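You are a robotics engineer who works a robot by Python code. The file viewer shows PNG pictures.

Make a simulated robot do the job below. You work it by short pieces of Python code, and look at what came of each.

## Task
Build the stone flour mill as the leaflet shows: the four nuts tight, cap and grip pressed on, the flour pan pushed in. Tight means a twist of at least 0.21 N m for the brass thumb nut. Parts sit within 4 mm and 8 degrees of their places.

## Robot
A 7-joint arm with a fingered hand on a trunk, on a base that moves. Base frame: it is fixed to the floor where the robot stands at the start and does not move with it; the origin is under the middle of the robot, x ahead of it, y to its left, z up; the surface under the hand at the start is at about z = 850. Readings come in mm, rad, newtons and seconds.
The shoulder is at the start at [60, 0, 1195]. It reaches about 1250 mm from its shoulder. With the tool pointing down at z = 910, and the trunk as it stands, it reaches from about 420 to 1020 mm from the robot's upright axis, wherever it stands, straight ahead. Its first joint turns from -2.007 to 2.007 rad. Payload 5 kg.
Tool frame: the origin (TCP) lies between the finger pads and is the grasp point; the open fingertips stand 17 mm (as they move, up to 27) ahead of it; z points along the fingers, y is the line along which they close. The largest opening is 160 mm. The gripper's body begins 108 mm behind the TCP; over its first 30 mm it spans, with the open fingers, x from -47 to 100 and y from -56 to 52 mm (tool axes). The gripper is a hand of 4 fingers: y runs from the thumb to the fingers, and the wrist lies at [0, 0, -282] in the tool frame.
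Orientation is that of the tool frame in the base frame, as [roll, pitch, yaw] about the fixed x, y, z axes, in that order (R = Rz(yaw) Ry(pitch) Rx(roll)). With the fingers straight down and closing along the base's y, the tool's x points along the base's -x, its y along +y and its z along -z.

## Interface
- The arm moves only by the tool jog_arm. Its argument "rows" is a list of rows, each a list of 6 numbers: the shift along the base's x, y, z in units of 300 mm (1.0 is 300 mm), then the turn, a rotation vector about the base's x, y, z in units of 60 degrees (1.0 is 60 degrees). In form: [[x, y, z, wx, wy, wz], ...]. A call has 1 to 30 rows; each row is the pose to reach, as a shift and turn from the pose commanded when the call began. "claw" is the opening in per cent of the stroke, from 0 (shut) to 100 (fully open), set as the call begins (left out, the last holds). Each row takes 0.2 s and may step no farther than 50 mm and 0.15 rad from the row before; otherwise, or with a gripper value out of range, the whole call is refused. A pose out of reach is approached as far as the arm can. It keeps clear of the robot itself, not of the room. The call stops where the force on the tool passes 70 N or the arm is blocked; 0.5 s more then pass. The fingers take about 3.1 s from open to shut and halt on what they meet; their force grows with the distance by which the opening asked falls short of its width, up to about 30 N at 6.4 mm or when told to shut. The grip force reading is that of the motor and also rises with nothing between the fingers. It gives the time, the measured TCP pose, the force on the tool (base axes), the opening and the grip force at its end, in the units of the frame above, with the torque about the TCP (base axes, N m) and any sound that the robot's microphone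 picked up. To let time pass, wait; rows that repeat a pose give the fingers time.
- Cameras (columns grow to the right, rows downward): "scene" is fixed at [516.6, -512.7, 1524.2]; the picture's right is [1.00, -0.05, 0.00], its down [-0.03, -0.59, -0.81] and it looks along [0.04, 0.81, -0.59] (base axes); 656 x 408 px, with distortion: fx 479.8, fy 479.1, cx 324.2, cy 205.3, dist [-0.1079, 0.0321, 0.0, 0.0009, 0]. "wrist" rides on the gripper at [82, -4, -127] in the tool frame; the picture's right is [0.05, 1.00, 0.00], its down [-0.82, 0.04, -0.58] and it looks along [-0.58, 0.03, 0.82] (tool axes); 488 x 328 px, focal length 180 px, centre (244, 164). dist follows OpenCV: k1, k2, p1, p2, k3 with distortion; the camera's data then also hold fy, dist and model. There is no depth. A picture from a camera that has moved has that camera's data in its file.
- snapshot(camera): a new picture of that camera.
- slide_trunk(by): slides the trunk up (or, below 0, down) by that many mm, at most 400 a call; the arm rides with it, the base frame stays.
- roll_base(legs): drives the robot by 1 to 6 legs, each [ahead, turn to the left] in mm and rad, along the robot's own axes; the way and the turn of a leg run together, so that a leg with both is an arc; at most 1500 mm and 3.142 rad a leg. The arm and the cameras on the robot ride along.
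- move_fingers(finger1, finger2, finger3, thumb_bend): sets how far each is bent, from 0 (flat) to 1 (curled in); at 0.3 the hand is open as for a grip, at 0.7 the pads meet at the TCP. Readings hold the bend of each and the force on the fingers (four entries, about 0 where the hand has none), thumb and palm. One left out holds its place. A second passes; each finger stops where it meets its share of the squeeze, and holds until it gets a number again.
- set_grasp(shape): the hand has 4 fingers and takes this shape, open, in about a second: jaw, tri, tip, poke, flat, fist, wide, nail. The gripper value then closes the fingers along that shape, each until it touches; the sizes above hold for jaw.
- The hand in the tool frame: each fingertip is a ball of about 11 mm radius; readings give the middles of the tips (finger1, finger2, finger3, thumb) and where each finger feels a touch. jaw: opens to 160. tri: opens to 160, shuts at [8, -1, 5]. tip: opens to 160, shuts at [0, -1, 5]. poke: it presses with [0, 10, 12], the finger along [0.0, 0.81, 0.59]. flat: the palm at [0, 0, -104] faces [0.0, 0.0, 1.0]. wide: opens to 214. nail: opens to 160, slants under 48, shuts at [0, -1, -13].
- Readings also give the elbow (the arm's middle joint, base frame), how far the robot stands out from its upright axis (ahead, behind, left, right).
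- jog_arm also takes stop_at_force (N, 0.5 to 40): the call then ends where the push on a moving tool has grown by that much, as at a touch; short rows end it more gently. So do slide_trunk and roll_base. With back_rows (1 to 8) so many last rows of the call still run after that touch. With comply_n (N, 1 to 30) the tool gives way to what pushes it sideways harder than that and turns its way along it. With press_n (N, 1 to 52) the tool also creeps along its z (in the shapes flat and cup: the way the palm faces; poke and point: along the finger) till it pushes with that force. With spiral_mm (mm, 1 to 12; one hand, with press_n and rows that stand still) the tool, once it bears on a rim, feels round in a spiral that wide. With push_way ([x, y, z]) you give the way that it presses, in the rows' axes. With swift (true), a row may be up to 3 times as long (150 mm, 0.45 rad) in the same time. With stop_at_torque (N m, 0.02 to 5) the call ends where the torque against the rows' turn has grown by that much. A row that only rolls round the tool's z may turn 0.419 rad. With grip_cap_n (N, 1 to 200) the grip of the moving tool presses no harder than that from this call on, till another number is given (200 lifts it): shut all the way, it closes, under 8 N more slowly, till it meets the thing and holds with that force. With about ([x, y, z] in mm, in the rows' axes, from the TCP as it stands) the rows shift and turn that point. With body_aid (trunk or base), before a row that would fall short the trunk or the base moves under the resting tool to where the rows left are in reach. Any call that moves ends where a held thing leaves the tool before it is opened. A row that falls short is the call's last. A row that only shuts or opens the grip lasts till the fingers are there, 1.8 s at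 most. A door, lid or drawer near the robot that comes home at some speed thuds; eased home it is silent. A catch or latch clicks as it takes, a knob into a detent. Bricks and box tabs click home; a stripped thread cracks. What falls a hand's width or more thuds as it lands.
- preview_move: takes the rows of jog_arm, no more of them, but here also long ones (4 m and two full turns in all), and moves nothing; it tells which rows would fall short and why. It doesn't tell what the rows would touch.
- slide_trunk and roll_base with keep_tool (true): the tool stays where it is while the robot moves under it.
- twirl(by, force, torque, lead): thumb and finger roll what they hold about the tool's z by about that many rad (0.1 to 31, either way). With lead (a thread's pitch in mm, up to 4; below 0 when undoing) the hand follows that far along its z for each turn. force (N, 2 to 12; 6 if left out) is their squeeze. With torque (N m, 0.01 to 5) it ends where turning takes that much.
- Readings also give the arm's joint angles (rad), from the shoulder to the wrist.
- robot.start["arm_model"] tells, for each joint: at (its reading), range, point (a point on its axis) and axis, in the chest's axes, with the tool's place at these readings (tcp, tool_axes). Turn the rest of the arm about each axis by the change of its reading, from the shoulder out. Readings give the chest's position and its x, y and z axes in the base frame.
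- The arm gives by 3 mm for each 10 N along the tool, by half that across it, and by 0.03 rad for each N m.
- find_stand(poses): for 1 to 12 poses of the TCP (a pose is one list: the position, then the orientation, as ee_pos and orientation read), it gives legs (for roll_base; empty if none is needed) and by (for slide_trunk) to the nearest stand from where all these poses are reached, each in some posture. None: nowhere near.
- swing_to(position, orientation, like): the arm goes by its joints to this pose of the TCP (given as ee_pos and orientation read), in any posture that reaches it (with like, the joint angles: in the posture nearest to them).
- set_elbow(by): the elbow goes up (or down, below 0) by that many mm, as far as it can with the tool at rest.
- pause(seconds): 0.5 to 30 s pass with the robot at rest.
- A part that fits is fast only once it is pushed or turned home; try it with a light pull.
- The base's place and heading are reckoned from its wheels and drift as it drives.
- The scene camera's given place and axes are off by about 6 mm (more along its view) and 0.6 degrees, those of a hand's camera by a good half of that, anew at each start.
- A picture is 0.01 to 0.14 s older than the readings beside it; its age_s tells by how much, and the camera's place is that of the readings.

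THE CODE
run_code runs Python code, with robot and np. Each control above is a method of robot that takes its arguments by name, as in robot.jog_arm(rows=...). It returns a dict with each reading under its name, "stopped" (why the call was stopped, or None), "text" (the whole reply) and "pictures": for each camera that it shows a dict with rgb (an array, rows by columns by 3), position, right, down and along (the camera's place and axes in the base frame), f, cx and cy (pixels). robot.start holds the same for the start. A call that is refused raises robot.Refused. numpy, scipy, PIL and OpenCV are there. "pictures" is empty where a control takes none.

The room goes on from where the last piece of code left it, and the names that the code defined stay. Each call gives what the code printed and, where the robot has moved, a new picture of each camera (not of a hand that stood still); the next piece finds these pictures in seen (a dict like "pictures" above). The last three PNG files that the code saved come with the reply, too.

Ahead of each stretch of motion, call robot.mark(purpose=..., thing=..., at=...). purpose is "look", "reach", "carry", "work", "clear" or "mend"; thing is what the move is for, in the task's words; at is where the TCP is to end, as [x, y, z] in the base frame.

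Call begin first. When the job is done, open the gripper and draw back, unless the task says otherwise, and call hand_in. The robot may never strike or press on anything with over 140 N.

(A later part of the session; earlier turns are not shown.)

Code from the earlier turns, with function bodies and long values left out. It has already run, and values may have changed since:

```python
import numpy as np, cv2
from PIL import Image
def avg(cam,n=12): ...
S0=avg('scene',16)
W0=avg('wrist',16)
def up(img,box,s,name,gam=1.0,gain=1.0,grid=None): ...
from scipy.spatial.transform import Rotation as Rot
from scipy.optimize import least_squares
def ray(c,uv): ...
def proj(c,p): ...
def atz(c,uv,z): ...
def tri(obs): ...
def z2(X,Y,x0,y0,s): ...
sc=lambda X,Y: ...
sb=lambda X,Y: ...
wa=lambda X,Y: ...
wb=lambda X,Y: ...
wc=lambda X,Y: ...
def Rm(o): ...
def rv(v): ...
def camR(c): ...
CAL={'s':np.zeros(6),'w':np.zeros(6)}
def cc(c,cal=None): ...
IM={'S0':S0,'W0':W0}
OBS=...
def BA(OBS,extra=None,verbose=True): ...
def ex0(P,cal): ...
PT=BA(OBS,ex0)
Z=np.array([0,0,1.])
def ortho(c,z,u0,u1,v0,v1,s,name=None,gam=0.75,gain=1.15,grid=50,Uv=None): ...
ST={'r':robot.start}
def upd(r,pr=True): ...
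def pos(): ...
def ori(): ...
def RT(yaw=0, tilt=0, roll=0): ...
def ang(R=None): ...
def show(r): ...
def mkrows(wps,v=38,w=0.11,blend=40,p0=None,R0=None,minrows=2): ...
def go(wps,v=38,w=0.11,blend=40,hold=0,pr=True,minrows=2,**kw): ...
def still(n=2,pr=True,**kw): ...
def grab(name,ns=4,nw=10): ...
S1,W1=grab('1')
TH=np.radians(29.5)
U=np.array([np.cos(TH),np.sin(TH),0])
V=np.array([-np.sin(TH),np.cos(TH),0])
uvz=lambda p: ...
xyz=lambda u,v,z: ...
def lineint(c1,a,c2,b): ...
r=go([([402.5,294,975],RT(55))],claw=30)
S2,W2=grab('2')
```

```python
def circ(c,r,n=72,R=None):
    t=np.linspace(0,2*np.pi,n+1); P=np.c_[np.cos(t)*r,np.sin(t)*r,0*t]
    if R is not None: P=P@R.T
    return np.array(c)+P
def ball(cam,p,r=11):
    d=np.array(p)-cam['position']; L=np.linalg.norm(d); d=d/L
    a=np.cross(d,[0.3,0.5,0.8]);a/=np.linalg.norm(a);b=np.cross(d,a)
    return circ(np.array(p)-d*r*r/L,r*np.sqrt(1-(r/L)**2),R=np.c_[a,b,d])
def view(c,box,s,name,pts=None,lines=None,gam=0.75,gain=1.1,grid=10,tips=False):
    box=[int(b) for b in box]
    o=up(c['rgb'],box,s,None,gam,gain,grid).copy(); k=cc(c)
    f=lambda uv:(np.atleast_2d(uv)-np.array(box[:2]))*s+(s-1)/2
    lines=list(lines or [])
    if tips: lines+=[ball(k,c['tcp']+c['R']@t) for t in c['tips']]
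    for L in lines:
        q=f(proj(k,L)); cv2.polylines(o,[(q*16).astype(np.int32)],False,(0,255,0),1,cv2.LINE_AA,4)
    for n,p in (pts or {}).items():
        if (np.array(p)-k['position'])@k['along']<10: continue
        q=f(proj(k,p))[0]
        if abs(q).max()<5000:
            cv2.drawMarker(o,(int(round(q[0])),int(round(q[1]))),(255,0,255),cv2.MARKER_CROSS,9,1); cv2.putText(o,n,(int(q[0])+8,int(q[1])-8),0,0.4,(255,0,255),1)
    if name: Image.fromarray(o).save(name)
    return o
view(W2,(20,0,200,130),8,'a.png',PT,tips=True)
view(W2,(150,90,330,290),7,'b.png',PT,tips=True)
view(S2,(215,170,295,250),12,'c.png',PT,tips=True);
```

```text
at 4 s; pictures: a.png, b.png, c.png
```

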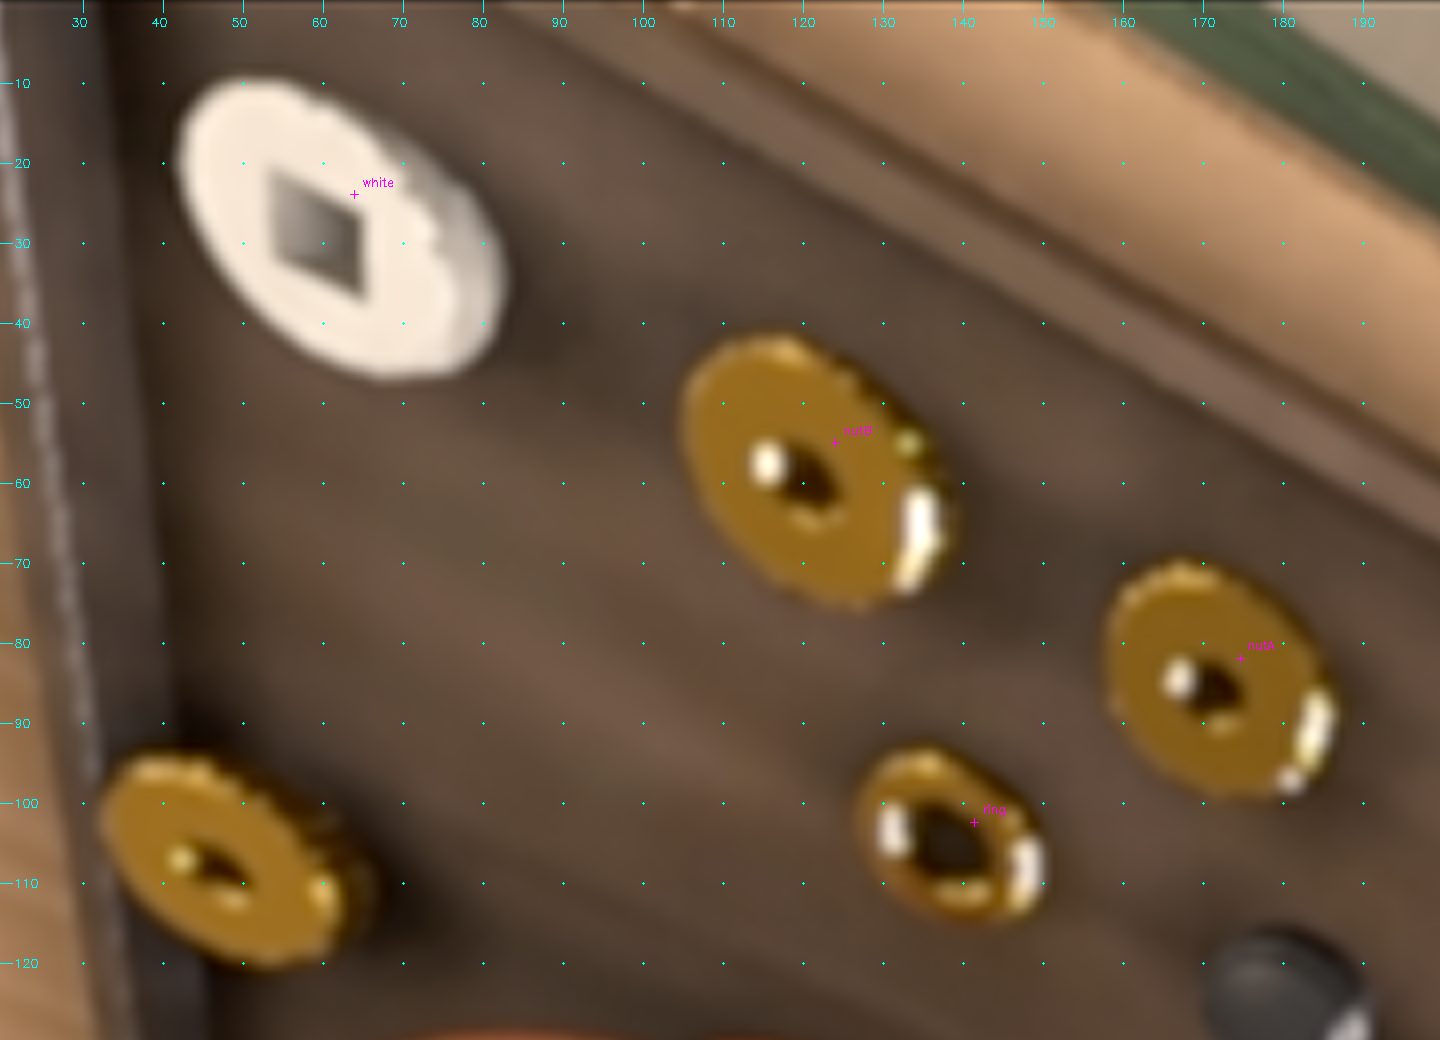

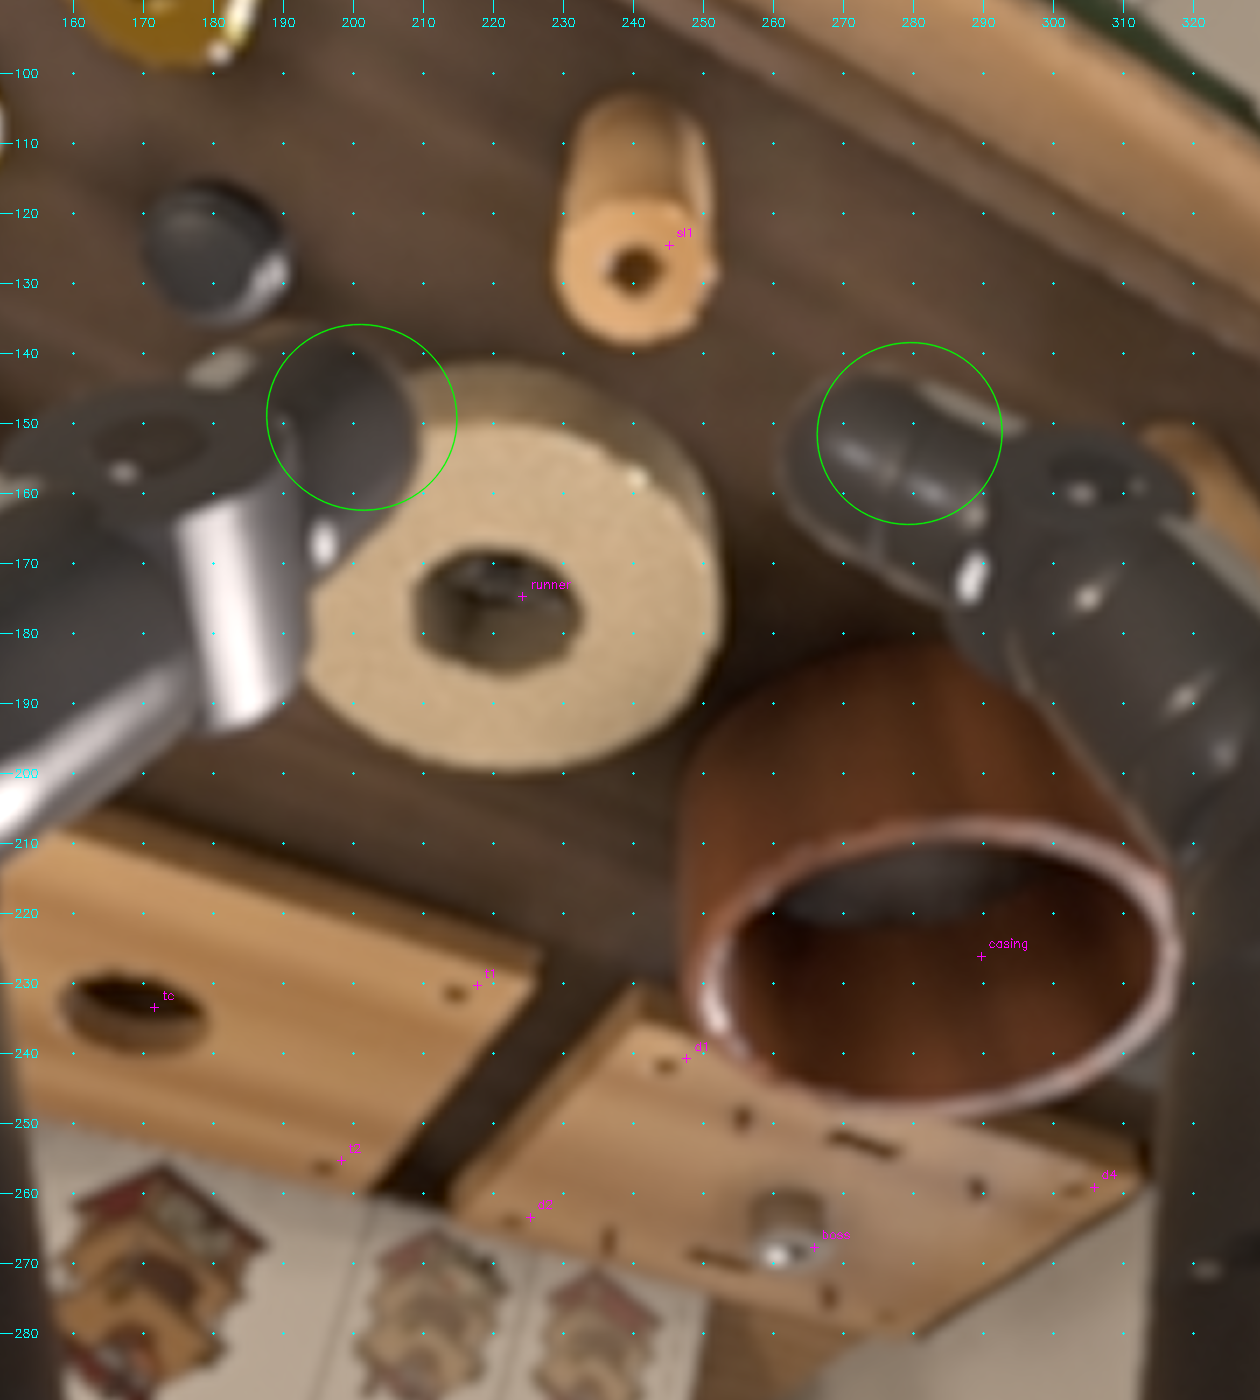

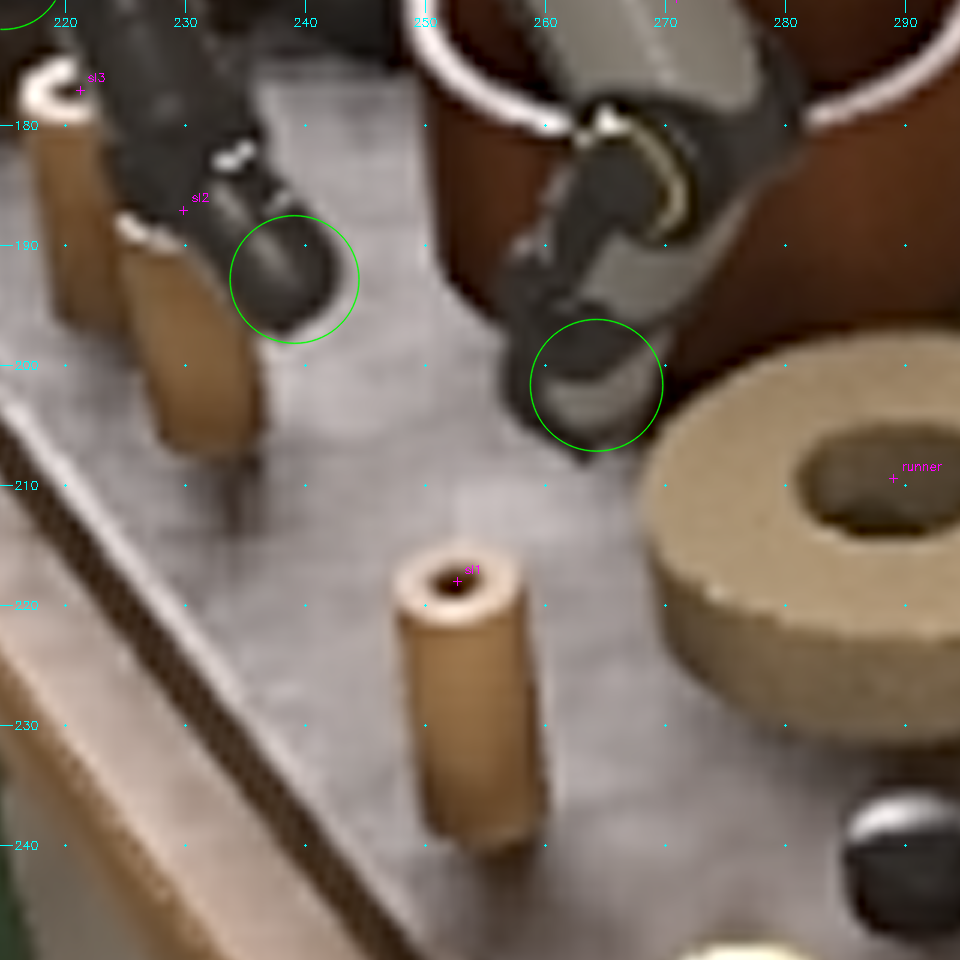

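```python
a=lambda X,Y:z2(X,Y,20,0,8); b=lambda X,Y:z2(X,Y,150,90,7); c=lambda X,Y:z2(X,Y,215,170,12)
def add(im,d,s=0.4):
    for k,uv in d.items(): OBS.append((k,im,uv,s))
add('W2',{'white':a(318,235),'nutB':a(795,476),'nutA':a(1203,686),'ring':a(941,843),'nutC':a(216,870),'sl1':b(634,270),'runner':b(497,612),'tc':b(134,1014),'t1':b(455,994),'t2':b(323,1168),'d1':b(665,1067),'d2':b(512,1222),'d4':b(1073,1190),'boss':b(791,1252)})
add('S0',{'nutC':sc(864,757)})
KN=[('W2',1,b(868,465),1.0),('W2',3,b(326,436),1.5),('S2',1,c(278,272),0.7),('S1',3,z2(490,912,200,0,7),0.7),('S1',2,z2(600,560,200,0,7),0.7)]
GR=[['sl1','sl2'],['nutA','nutB','nutC','nutD'],['t1','t2','t3','t4','tc'],['d1','d2','d4'],['rodFLt','rodFRt'],['baseNL','baseNR']]
def ex1(P,cal):
    r=[]
    for g in GR:
        g=[a for a in g if a in P]; r+=[(P[a][2]-P[g[0]][2])/0.3 for a in g[1:]]
    for im,i,uv,s in KN:
        k=IM[im]; r+=list((proj(cc(k,cal),k['tcp']+k['R']@k['tips'][i])-uv)/s)
    return r
PT.update(BA(OBS,ex1))
for im,i,uv,s in KN:
    k=IM[im]; print(im,i,proj(cc(k),k['tcp']+k['R']@k['tips'][i])-uv)
L=[circ(PT['sl1'],11),circ(PT['sl1']-Z*50,11),circ(PT['sl1'],4.5),circ(PT['runner'],47),circ(PT['runner']-Z*28,47)]
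view(W2,(150,90,330,210),8,'a.png',PT,L,tips=True)
view(S2,(215,170,315,250),12,'b.png',PT,L,tips=True);
```

```text
cal s [ 2.2 -0.6  5.   4.4 -5.4  4.6] [3.1 2.6 3.  2.3 2.9 2.7]
cal w [ 5.7 -1.8  9.  -6.4  0.7 -5.3] [0.9 0.9 1.2 2.2 2.3 2.9] cost 25.051779042879815 180
baseNL [585.2  47.1 859. ] [('S0', [0.2, -0.2]), ('W0', [-0.2, -0.2])]
baseNR [ 689.7 -121.5  859.1] [('S0', [-0.1, 0.7]), ('W0', [1.1, -0.6])]
bed [384.4 598.1 879.7] [('S0', [0.5, -0.1]), ('W0', [-0.0, -0.2])]
boss [552.  627.3 897. ] [('S0', [-0.1, 0.1]), ('W0', [-0.1, 0.4]), ('W2', [0.3, -0.1])]
casing [436.9 492.6 910.3] [('S0', [-2.5, 0.6]), ('W0', [0.2, 1.1])]
crankhole [706.7 291.  875.5] [('S0', [-0.1, 0.1]), ('W0', [0.0, 0.1])]
crankpin [778.1 332.7 909.2] [('S0', [-0.2, 0.2]), ('W0', [0.1, 0.3])]
crankwt [666.5 268.5 890.1] [('S0', [-0.1, 0.1]), ('W0', [0.0, 0.1])]
d1 [543.3 532.8 882.2] [('S0', [-0.0, -0.1]), ('W0', [0.0, 0.1]), ('W2', [0.1, -0.2])]
d2 [638.9 587.2 882.2] [('S0', [0.0, -0.1]), ('W0', [-0.0, 0.0]), ('W2', [0.1, -0.1])]
d4 [466.4 668.1 882.1] [('S0', [-0.4, 0.1]), ('W0', [-0.0, 0.2]), ('W2', [0.0, 0.1])]
nutA [455.6 227.1 873. ] [('S0', [0.1, 0.1]), ('W0', [-0.1, -0.1]), ('W2', [0.0, 0.1])]
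nutB [482.4 179.5 873. ] [('S0', [0.2, -0.1]), ('W0', [-0.2, 0.1]), ('W2', [0.2, -0.0])]
nutC [604.8 165.9 873. ] [('W2', [0.0, -0.0]), ('S0', [0.1, -0.0])]
nutD [772.1 261.6 873. ] [('S0', [-0.2, 0.2]), ('W0', [0.1, 0.4])]
ring [511.1 222.  865.7] [('S0', [-0.0, 0.2]), ('W0', [-0.2, 0.0]), ('W2', [0.1, 0.2])]
rodFLt [ 703.2   96.7 1008.7] [('S0', [-0.1, 0.2]), ('W0', [0.1, -0.0])]
rodFRt [ 785.8  -35.5 1008.6] [('S0', [-0.0, -0.1]), ('W0', [-0.1, 0.2])]
rodNLb [612.   38.9 862.1] [('S0', [0.1, -0.1]), ('W0', [-0.0, -0.2])]
runner [480.9 361.9 883.4] [('S0', [-0.1, -0.0]), ('W0', [0.0, 0.0]), ('W2', [-0.0, -0.0])]
sl1 [406.1 300.3 909.4] [('S0', [0.0, -0.0]), ('W0', [0.1, -0.2]), ('W2', [-0.2, -0.0])]
sl2 [345.6 423.  909.4] [('S0', [0.4, -0.1]), ('W0', [-0.1, -0.1])]
spindle [794.9 296.2 995.6] [('S0', [0.1, -0.2]), ('W0', [-0.1, -0.2])]
t1 [577.  473.1 879.9] [('S0', [0.1, -0.2]), ('W0', [-0.1, 0.1]), ('W2', [0.2, -0.1])]
t2 [673.1 527.4 879.9] [('S0', [0.1, 0.1]), ('W0', [0.1, 0.2]), ('W2', [0.1, -0.4])]
t3 [749.8 392.2 879.9] [('S0', [0.0, 0.0]), ('W0', [0.0, -0.0])]
t4 [654.4 338.  879.9] [('S0', [0.0, -0.1]), ('W0', [-0.0, -0.1])]
tc [663.3 432.5 879.8] [('S0', [0.0, -0.1]), ('W0', [-0.2, 0.1]), ('W2', [0.1, 0.1])]
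traycorner [495.7  81.7 869.3] [('S0', [-0.6, 0.2]), ('W0', [0.1, 0.6])]
white [509.5 132.6 873.6] [('S0', [0.0, -0.1]), ('W0', [0.0, 0.1]), ('W2', [0.1, -0.1])]
W2 1 [ 0.3 -3.1]
W2 3 [-4.3 -1.5]
S2 1 [-0.9 -0. ]
S1 3 [ 0. -1.]
S1 2 [0.5 0.3]
at 4 s; pictures: a.png, b.png
```

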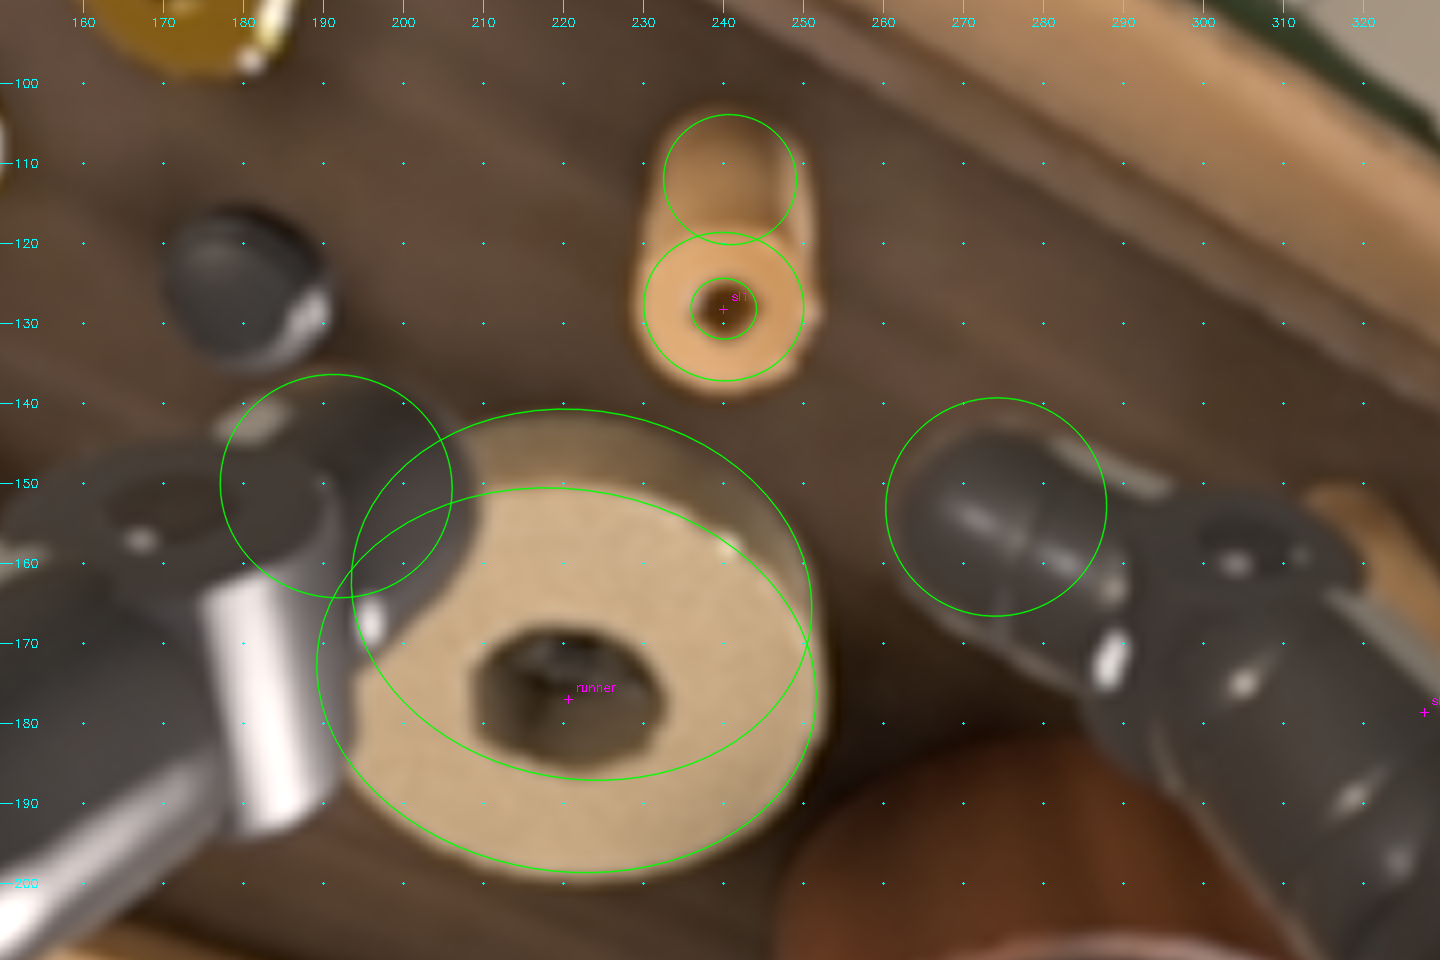

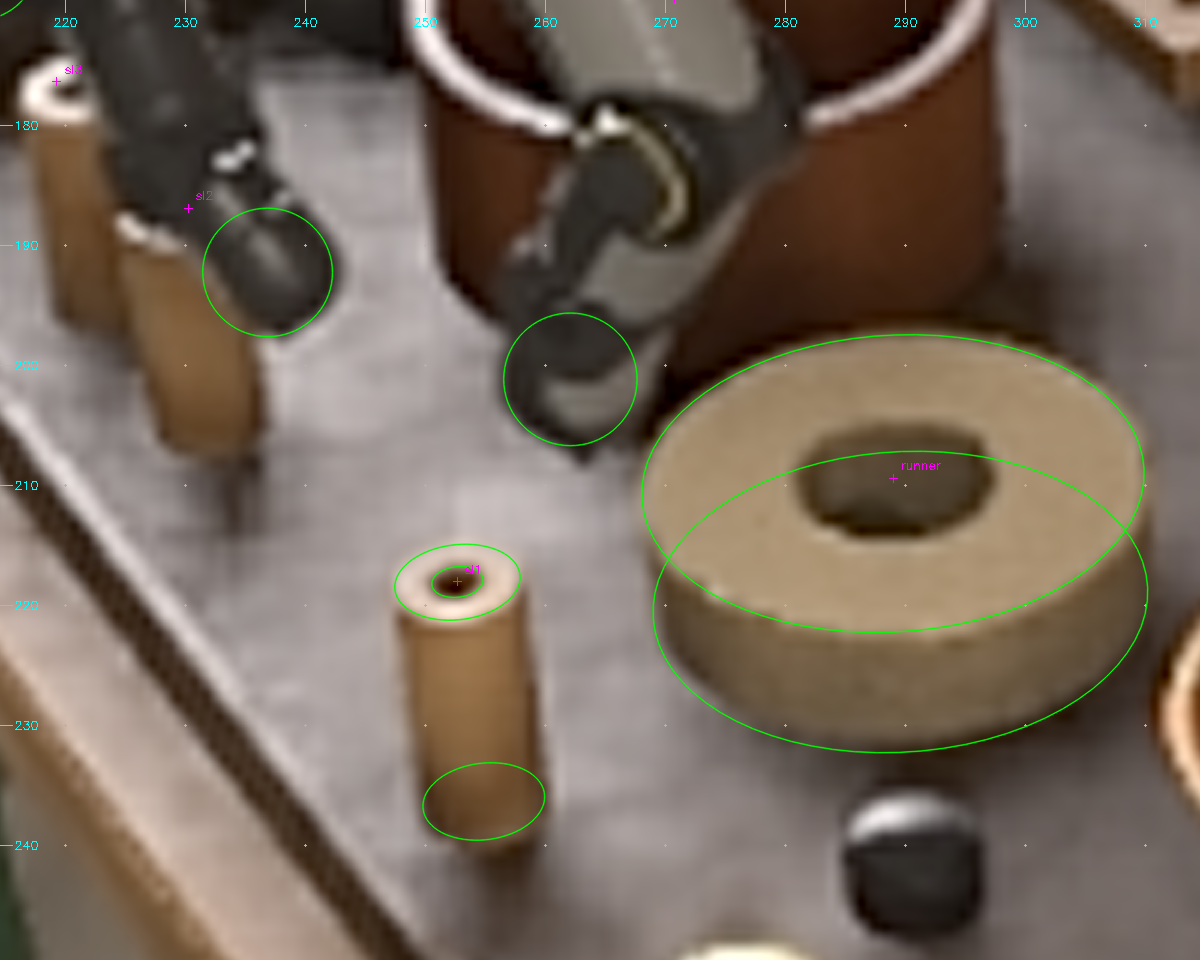

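```python
CAL={'s':np.r_[CAL['s'][:6],0,0,0],'w':np.r_[CAL['w'][:6],0,0,0]}
def cc(c,cal=None):
    cal=cal or CAL
    x=cal['s' if 'dist' in c else 'w']
    R0=camR(c); R=R0@rv(x[3:6]*1e-3)
    d=dict(c); d['position']=np.array(c['position'])+R0@x[:3]; d['right'],d['down'],d['along']=R.T
    if 'dp' in c: d['position']=d['position']+c['dp']
    k=1+x[6]*1e-3; d['f']=c['f']*k; d['fy']=c.get('fy',c['f'])*k; d['cx']=c['cx']+x[7]; d['cy']=c['cy']+x[8]
    return d
def BA(OBS,extra=None,verbose=True,pn=(0.3,0.7)):
    names=sorted(set(o[0] for o in OBS))
    names=[n for n in names if sum(o[0]==n for o in OBS)>=2]
    O=[o for o in OBS if o[0] in names]
    p0=[tri([(cc(IM[o[1]]),o[2]) for o in O if o[0]==n])[0] for n in names]
    ims=sorted(set(o[1] for o in O)); wi=[i for i in ims if i[0]=='W']; nw=len(wi)
    x0=np.r_[CAL['s'],CAL['w'],np.zeros(6*nw),np.ravel(p0)]
    idx={n:i for i,n in enumerate(names)}
    grp={i:(np.array([idx[o[0]] for o in O if o[1]==i]),np.array([o[2] for o in O if o[1]==i]),np.array([o[3] for o in O if o[1]==i])) for i in ims}
    def cam(x,i):
        cal={'s':x[:9],'w':x[9:18].copy()}
        if i in wi: j=wi.index(i); cal['w'][:6]+=x[18+6*j:24+6*j]
        return cc(IM[i],cal)
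    def f(x):
        cal={'s':x[:9],'w':x[9:18]}; Pn=x[18+6*nw:].reshape(-1,3); r=[]
        for i in ims:
            ii,uv,s=grp[i]
            r.append(((np.atleast_2d(proj(cam(x,i),Pn[ii]))-uv)/s[:,None]).ravel())
        r.append(x[:9]/np.array([5,5,9,8,8,8,8,1,1])); r.append(x[9:18]/np.array([3.5,3.5,6,5,5,5,8,1,1]))
        r.append(x[18:18+6*nw]/np.tile([pn[0]]*3+[pn[1]]*3,nw))
        if extra: r.append(np.array(extra({n:Pn[idx[n]] for n in names},cal),float))
        return np.concatenate(r)
    s=least_squares(f,x0,loss='soft_l1',f_scale=1.5,max_nfev=30)
    x=s.x; CAL['s']=x[:9]; CAL['w']=x[9:18]
    Pn={n:x[18+6*nw:].reshape(-1,3)[idx[n]] for n in names}
    cov=np.linalg.inv(s.jac.T@s.jac); sd=np.sqrt(np.diag(cov))
    print('cal s',CAL['s'],sd[:9]); print('cal w',CAL['w'],sd[9:18],'cost',s.cost,len(s.fun))
    print({i:x[18+6*j:24+6*j].round(1).tolist() for j,i in enumerate(wi)})
    for n in names:
        if verbose is True or (verbose and n in verbose): print(n,Pn[n],sd[18+6*nw:].reshape(-1,3)[idx[n]],[(o[1],np.round(proj(cam(x,o[1]),Pn[n])-o[2],1).tolist()) for o in O if o[0]==n])
    return Pn
KN[0]=('W2',1,b(868,465),2.0); KN[1]=('W2',3,b(326,436),2.0)
PT.update(BA(OBS,ex1,['sl1','sl2','t1','rodFLt','white','baseNL']))
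for im,i,uv,s in KN:
    k=IM[im]; print(im,i,proj(cc(k),k['tcp']+k['R']@k['tips'][i])-uv)
print(W0['f'],W2['f'],W2['position'],ori().T@(W2['position']-pos()),W0['R'].T@(W0['position']-W0['tcp']))
```

```text
cal s [ 1.1 -1.   1.6  3.9 -4.1  4.8  1.5  0.1  0.1] [3.4 2.9 6.4 3.2 3.6 3.  6.  1.  1. ]
cal w [ 4.9 -2.4  8.1 -4.1 -1.5 -4.2  1.7 -0.5 -1. ] [1.3 1.1 2.1 3.5 3.3 3.1 5.5 0.7 0.8] cost 16.357420409168178 198
{'W0': [-0.1, 0.2, -0.0, -0.3, -0.3, -0.1], 'W2': [0.1, -0.1, 0.1, 0.1, 0.3, 0.0]}
baseNL [585.1  45.9 859.9] [1.4 1.5 1.9] [('S0', [0.2, -0.2]), ('W0', [-0.2, -0.2])]
rodFLt [ 703.2   95.7 1009.6] [1.4 1.6 1.7] [('S0', [-0.1, 0.2]), ('W0', [0.1, 0.0])]
sl1 [405.9 299.5 910.3] [0.9 1.  1.5] [('S0', [-0.0, -0.0]), ('W0', [0.1, -0.0]), ('W2', [-0.0, -0.1])]
sl2 [345.3 422.4 910.3] [1.1 1.3 1.5] [('S0', [0.2, -0.2]), ('W0', [-0.1, -0.1])]
t1 [577.2 472.6 880.6] [1.  1.4 1.7] [('S0', [0.1, -0.2]), ('W0', [-0.1, 0.0]), ('W2', [0.1, -0.1])]
white [509.2 131.7 874.4] [1.  1.2 1.7] [('S0', [-0.0, -0.0]), ('W0', [0.0, 0.1]), ('W2', [0.0, -0.1])]
W2 1 [ 1.  -2.8]
W2 3 [-3.2 -1.2]
S2 1 [-0.8  0.1]
S1 3 [ 0.1 -0.7]
S1 2 [0.5 0.5]
179.8 179.8 [ 360.6  225.4 1101.4] [  79.8   -5.3 -125.9] [  81.5   -3.3 -126.8]
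at 4 s; pictures: none, as the robot has not moved
```

```python
np.set_printoptions(precision=2)
for c in (r['pictures']['wrist'],seen['wrist'],W2,robot.snapshot(camera='wrist')['pictures']['wrist']):
    print(c['position'],ori().T@(c['position']-pos()),(ori().T@camR(c)).round(4).ravel().tolist(),c['age_s'])
for c in (robot.start['pictures']['wrist'],W0,W1):
    print(c['position'],W0['R'].T@(c['position']-W0['tcp']),(W0['R'].T@camR(c)).round(4).ravel().tolist(),c['age_s'])
print(r['text'])
AM=robot.start['arm_model']
def FK(q,rr):
    R=np.eye(3);t=np.zeros(3)
    for qi,q0,p,a in zip(q,AM['at'],AM['point'],AM['axis']):
        a=np.array(a)/np.linalg.norm(a); Ri=rv(a*(qi-q0)); ti=np.array(p)-Ri@np.array(p)
        t=R@ti+t; R=R@Ri
    C=np.array(rr['chest axes']).T
    return np.array(rr['chest position'])+C@(R@np.array(AM['tcp'])+t), C@R@np.array(AM['tool_axes']).T
print(FK(r['joint angles'],r)[0],pos())
```

```text
Traceback (most recent call last):
  File "code12", line 3, in <module>
    for c in (r['pictures']['wrist'],seen['wrist'],W2,robot.snapshot(camera='wrist')['pictures']['wrist']):
              ~~~~~~~~~~~~~^^^^^^^^^
KeyError: 'wrist'
at 4 s; pictures: none, as the robot has not moved
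```

```python
print(r['pictures'].keys(), ST['r']['pictures'].keys())
for c in (seen['wrist'],W2,robot.snapshot(camera='wrist')['pictures']['wrist']):
    print(c['position'],ori().T@(c['position']-pos()),(ori().T@camR(c)).round(4).ravel().tolist(),c['age_s'])
for c in (robot.start['pictures']['wrist'],W0,W1):
    print(c['position'],W0['R'].T@(c['position']-W0['tcp']),(W0['R'].T@camR(c)).round(4).ravel().tolist(),c['age_s'])
print(ST['r']['text'])
AM=robot.start['arm_model']
def FK(q,rr):
    R=np.eye(3);t=np.zeros(3)
    for qi,q0,p,a in zip(q,AM['at'],AM['point'],AM['axis']):
        a=np.array(a)/np.linalg.norm(a); Ri=rv(a*(qi-q0)); ti=np.array(p)-Ri@np.array(p)
        t=R@ti+t; R=R@Ri
    C=np.array(rr['chest axes']).T
    return np.array(rr['chest position'])+C@(R@np.array(AM['tcp'])+t), C@R@np.array(AM['tool_axes']).T
print(FK(ST['r']['joint angles'],ST['r'])[0],pos())
```

```text
dict_keys([]) dict_keys([])
[ 360.6  225.4 1101.4] [  79.77   -5.32 -125.87] [0.0521, -0.8148, -0.5774, 0.9986, 0.0434, 0.029, 0.0014, -0.5782, 0.8159] 0.026
[ 360.6  225.4 1101.4] [  79.77   -5.32 -125.87] [0.0521, -0.8148, -0.5774, 0.9986, 0.0434, 0.029, 0.0014, -0.5782, 0.8159] 0.026
[ 360.6  225.4 1101.4] [  79.77   -5.32 -125.87] [0.0521, -0.8148, -0.5774, 0.9986, 0.0434, 0.029, 0.0014, -0.5782, 0.8159] 0.026
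[ 370.5  447.1 1218.8] [  81.53   -3.28 -126.82] [0.0513, -0.8154, -0.5767, 0.9987, 0.0431, 0.028, 0.002, -0.5773, 0.8165] 0.051
[ 370.5  447.1 1218.8] [  81.53   -3.28 -126.82] [0.0513, -0.8154, -0.5767, 0.9987, 0.0431, 0.028, 0.002, -0.5773, 0.8165] 0.051
[ 370.5  447.1 1218.8] [  81.53   -3.28 -126.82] [0.0514, -0.8154, -0.5767, 0.9987, 0.043, 0.0282, 0.0018, -0.5773, 0.8165] 0.02
clock: 3.6
ee_pos: [402.0, 294.1, 975.7]
orientation: [3.14, 0.002, -2.182]
wrist_force: [-0.2, -0.1, -0.3]
ft_torque: [0.02, 0.01, 0.02]
grip_width: 44.8
grip_force: 0.1
shape: tip
bend: [0.04, 0.61, 0.04, 0.58]
finger forces: [0.0, 0.1, 0.0, 0.0, 0.0, 0.1]
fingertips: [[30.0, 120.1, -10.6], [0.1, 28.6, 6.1], [-30.0, 120.7, -11.9], [-0.3, -37.0, 4.4]]
joint angles: [-0.234, 0.389, 0.536, 2.34, -0.415, 0.496, -1.424]
elbow: [273.6, 74.3, 1644.6]
joints allow a turn about the tool's z of: [5.934, -2.269]
trunk travel left (down, up): [-550.0, 440.0]
robot x, y, heading: [-3.8, -1.0, -0.002]
stands out: [483.0, 310.0, 406.0, 350.0]
chest position: [0.4, 1.4, 1194.2]
chest axes: [[1.0, 0.0, -0.0001], [0.0, 1.0, -0.0003], [0.0001, 0.0003, 1.0]]
[403.   295.9  974.72] [402.  294.1 975.7]
at 4 s; pictures: none, as the robot has not moved
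```

```python
r=upd(robot.pause(seconds=0.5)); print(r['fingertips'],r['joint angles'],r['orientation'])
c=robot.snapshot(camera='wrist')['pictures']['wrist']
print(c['position'],ori().T@(c['position']-pos()),(ori().T@camR(c)).round(4).ravel().tolist(),c['age_s'])
print(FK(ST['r']['joint angles'],ST['r'])[0],pos())
print(np.abs(avg('wrist',10)['rgb']-W2['rgb']).mean())
```

```text
t=4.1 pos [402.1 294.1 975.9] ypr [54.87, -0.06, 0.15] F [-0.3, -0.3, -0.1] T [0.0, 0.0, 0.0] w 48.3 gf 0.1 ff [0.1, 0.0, 0.1, 0.1, 0.1, 0.1] stop: None
    {'mean force': [-0.15, -0.21, -0.01]}
[[29.8, 124.9, -15.1], [-0.4, 33.4, 5.8], [-30.8, 125.3, -15.1], [-0.3, -37.0, 4.4]] [-0.236, 0.389, 0.534, 2.339, -0.415, 0.497, -1.422] [3.139, 0.001, -2.184]
[ 360.6  225.6 1101.6] [  79.78   -5.16 -125.79] [0.0524, -0.8145, -0.5778, 0.9986, 0.0443, 0.028, 0.0028, -0.5784, 0.8157] 0.037
[403.39 295.88 974.83] [402.1 294.1 975.9]
4.6207433
at 4 s; pictures: scene, wrist
```

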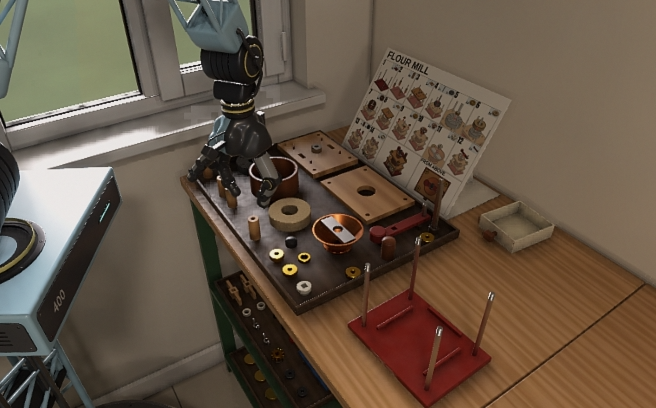

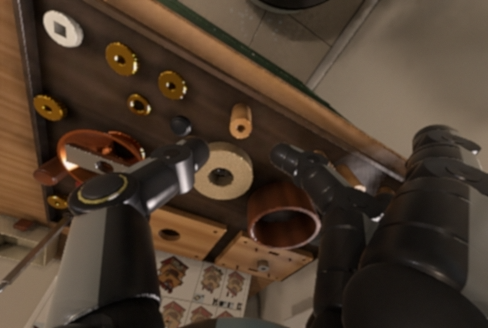

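```python
S3,W3=grab('3')
MNT=np.array([82,-4,-127.])
def setmode(m):
    for k,c in IM.items():
        if k[0]=='W':
            c['dp']=(c['tcp']+c['R']@MNT-c['position']) if m=='tcp' else np.zeros(3)
KN=[k for k in KN if k[0]!='W2']
for m in ('cam','tcp'):
    setmode(m); P_=BA(OBS,ex1,['sl1','t1','baseNL'])
    L=[circ(P_['sl1'],12),circ(P_['sl1']-Z*52,12)]
    view(W3,(170,95,310,185),9,m+'.png',P_,L,tips=True)
```

```text
cal s [-0.07 -1.05  2.6   4.24 -3.1   5.77  2.    0.07  0.15] [3.34 2.87 6.6  3.18 3.58 3.15 6.1  0.97 0.98]
cal w [ 5.57 -1.12  8.68 -3.21 -1.58 -2.62 -0.16 -0.45 -0.73] [1.81 1.36 2.08 3.51 3.3  3.07 5.55 0.67 0.75] cost 13.562080291204945 194
{'W0': [-0.0, 0.1, -0.0, -0.1, -0.2, -0.1], 'W2': [0.1, -0.1, 0.1, 0.1, 0.2, 0.0]}
baseNL [584.55  46.67 860.07] [1.4  1.64 2.14] [('S0', [0.2, -0.2]), ('W0', [-0.1, -0.2])]
sl1 [405.94 300.45 910.49] [1.08 1.15 1.73] [('S0', [-0.0, -0.1]), ('W0', [0.2, -0.1]), ('W2', [-0.1, -0.1])]
t1 [577.43 473.12 880.67] [1.01 1.53 1.95] [('S0', [0.1, -0.2]), ('W0', [-0.1, -0.0]), ('W2', [0.1, -0.0])]
cal s [-0.44 -0.87  4.    4.62 -3.38  6.55  3.08  0.08  0.16] [3.33 2.88 6.74 3.18 3.59 3.14 6.26 0.97 0.98]
cal w [ 3.02 -0.54  8.93 -3.02 -1.91 -2.18 -0.17 -0.38 -0.8 ] [1.72 1.38 2.07 3.48 3.31 3.06 5.55 0.66 0.76] cost 13.169673963516058 194
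{'W0': [-0.0, 0.1, -0.1, -0.2, -0.2, -0.1], 'W2': [0.0, -0.1, 0.1, 0.1, 0.2, 0.0]}
baseNL [583.48  45.57 862.52] [1.38 1.63 2.15] [('S0', [0.2, -0.2]), ('W0', [-0.1, -0.2])]
sl1 [405.96 298.09 912.81] [1.05 1.13 1.73] [('S0', [-0.1, -0.1]), ('W0', [0.2, -0.1]), ('W2', [-0.2, -0.1])]
t1 [576.52 469.57 883.18] [1.01 1.51 1.95] [('S0', [0.1, -0.2]), ('W0', [-0.1, -0.0]), ('W2', [0.1, -0.1])]
at 4 s; pictures: cam.png, tcp.png
```

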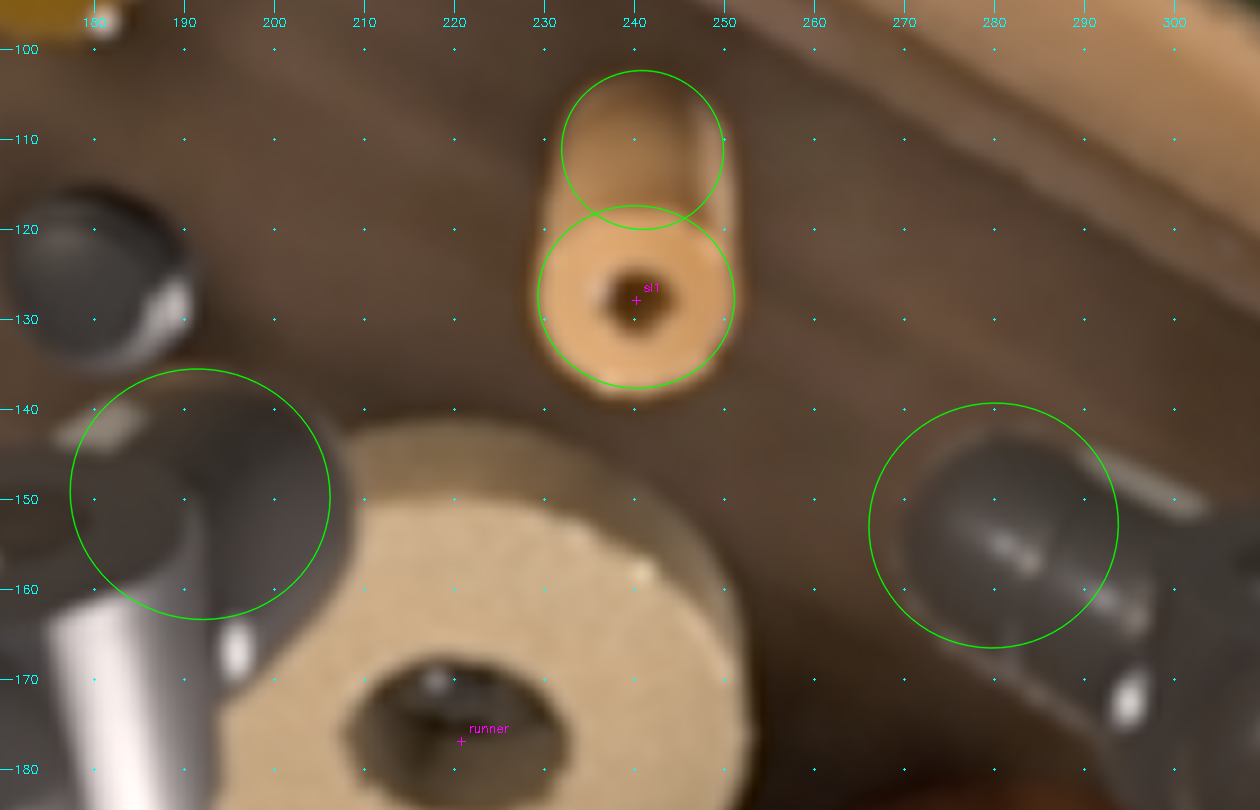

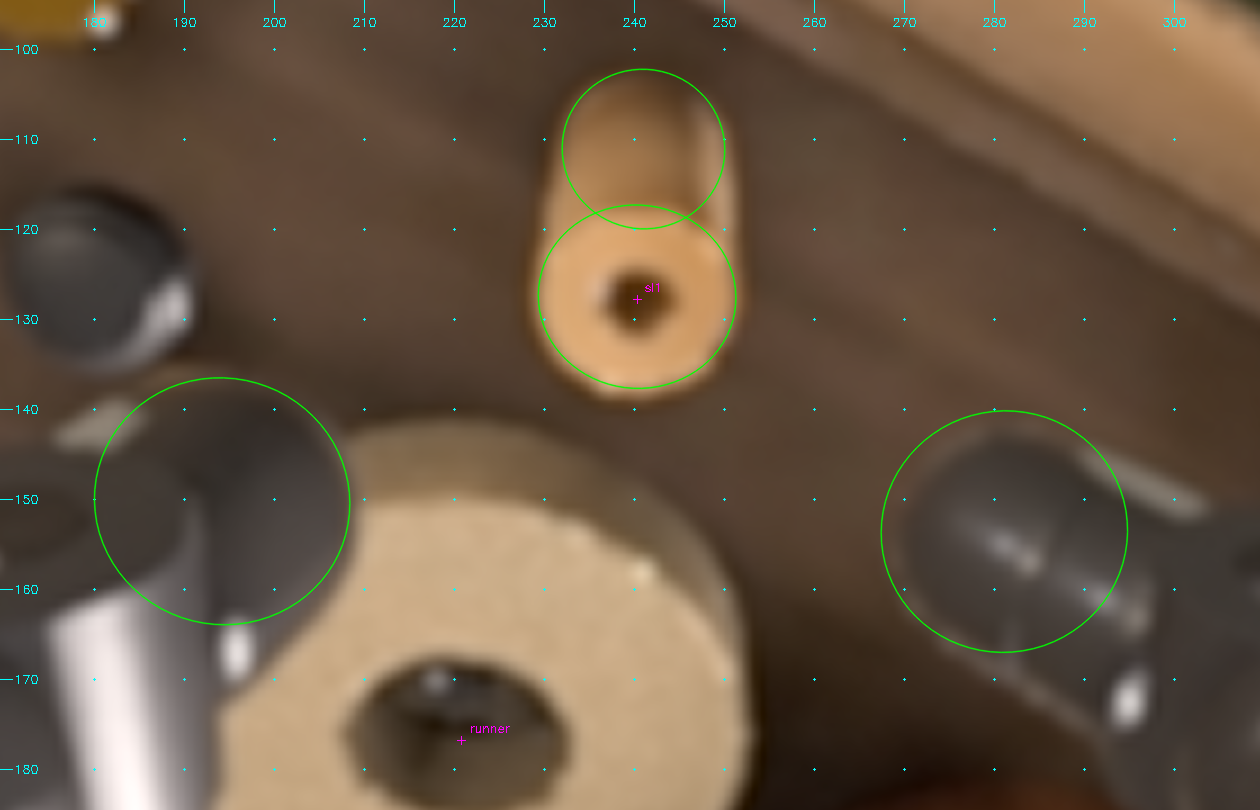

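```python
PT.update(P_)
def grab(name,ns=4,nw=10):
    IM['S'+name]=avg('scene',ns); IM['W'+name]=avg('wrist',nw)
    for c in (IM['S'+name],IM['W'+name]): c['tcp']=pos(); c['R']=ori(); c['tips']=np.array(ST['r']['fingertips']); c['q']=ST['r']['joint angles']
    c['dp']=c['tcp']+c['R']@MNT-c['position']
    return IM['S'+name],IM['W'+name]
def tool(p): return ori().T@(np.array(p)-pos())
def box(c,p,hw,hh=None):
    u,v=proj(cc(c),p); hh=hh or hw; return (int(u-hw),int(v-hh),int(u+hw),int(v+hh))
def cyl(top,r,h,ax=None):
    if ax is None: return [circ(top,r),circ(np.array(top)-Z*h,r)]
    ax=np.array(ax)/np.linalg.norm(ax); a=np.cross(ax,[0,1,0]);a/=np.linalg.norm(a); R=np.c_[a,np.cross(ax,a),ax]
    return [circ(top,r,R=R),circ(np.array(top)-ax*h,r,R=R)]
R=RT(55); p=PT['sl1']+R@[0,1.3,0]; p[2]=PT['sl1'][2]-4
r=go([(p,R)],v=25,hold=1)
S4,W4=grab('4')
L=cyl(PT['sl1'],12,52)
view(W4,(170,105,310,205),9,'a.png',PT,L,tips=True); view(S4,box(S4,pos(),45,35),12,'b.png',PT,L,tips=True); print(r['fingertips'],W4['dp'])
```

```text
t=5.5 pos [405.4 301.5 909.7] ypr [54.92, 0.06, 0.09] F [0.3, 1.0, -0.4] T [-0.03, 0.03, -0.01] w 48.3 gf 0.1 ff [0.0, 0.0, 0.0, 0.1, 0.0, 0.0] stop: None
    {"joints allow a turn about the tool's z of": [5.934, -2.269]}
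[[29.8, 124.9, -15.1], [-0.4, 33.4, 5.8], [-30.8, 125.3, -15.1], [-0.3, -37.0, 4.4]] [-0.91  1.48  2.68]
at 6 s; pictures: scene, wrist, a.png, b.png
```

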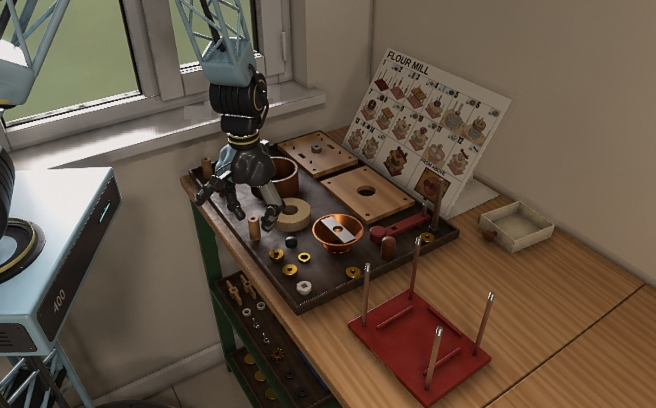

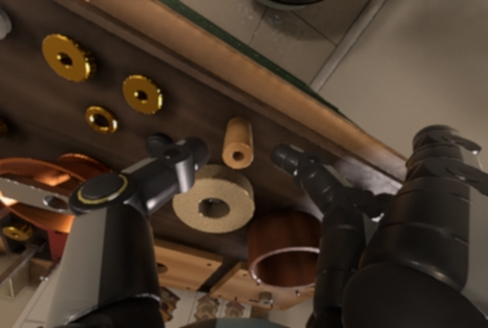

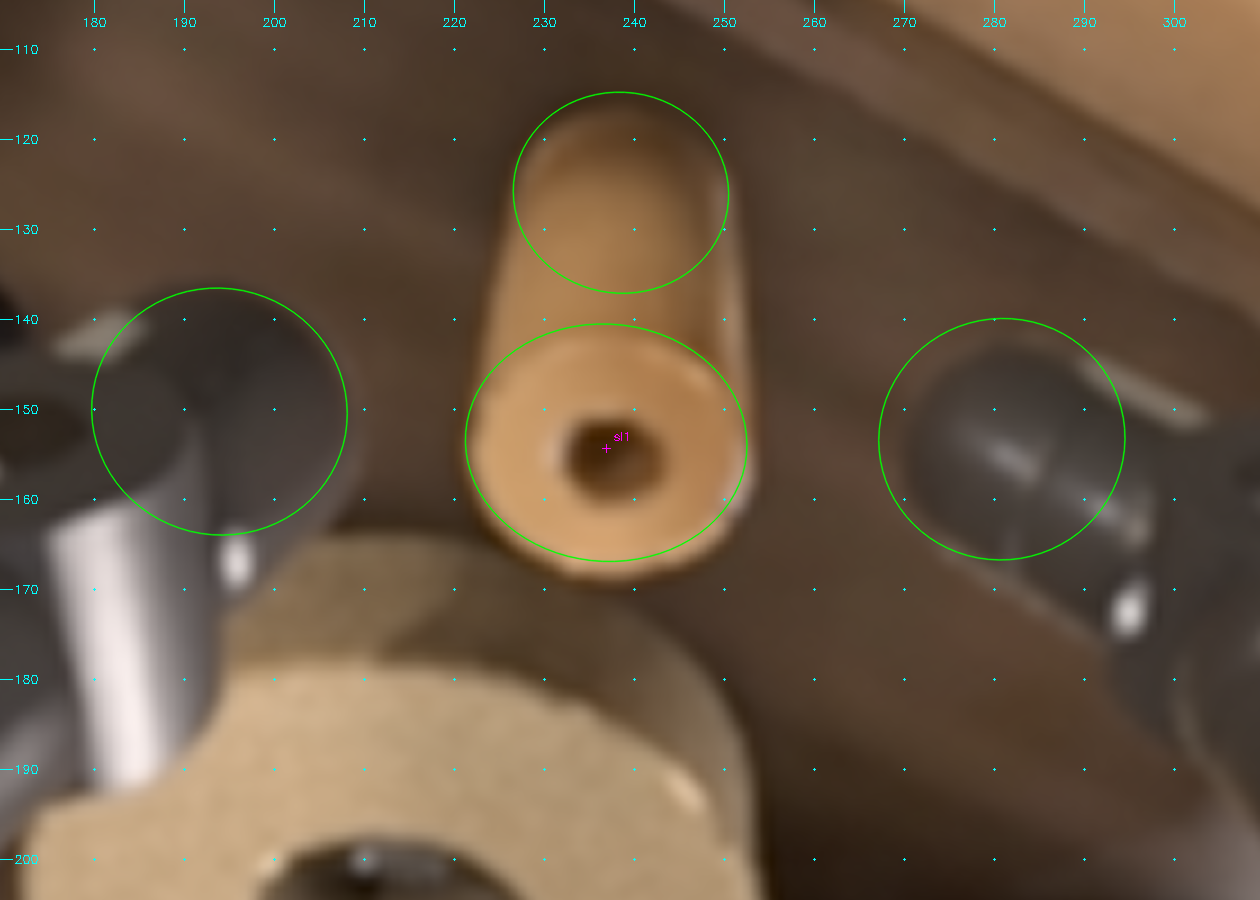

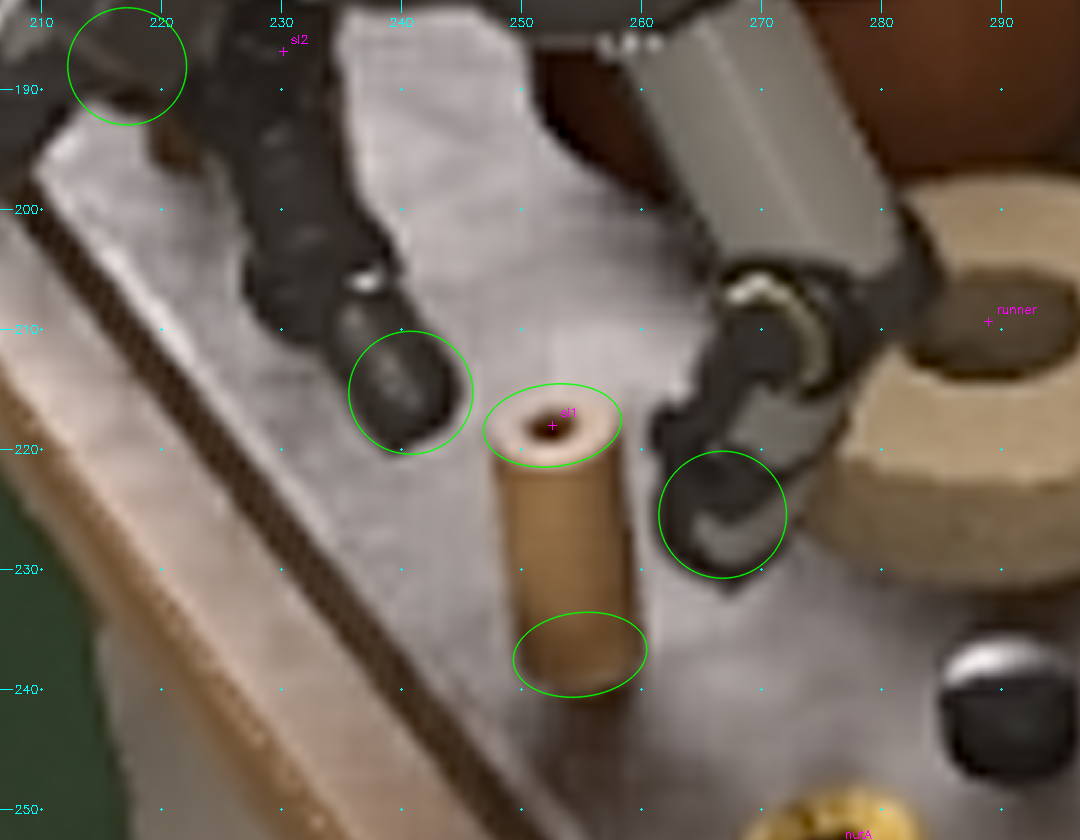

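```python
view(W4,(20,20,180,150),8,'a.png',PT); view(W4,(150,160,330,320),7,'b.png',PT);
```

```text
at 6 s; pictures: a.png, b.png
```

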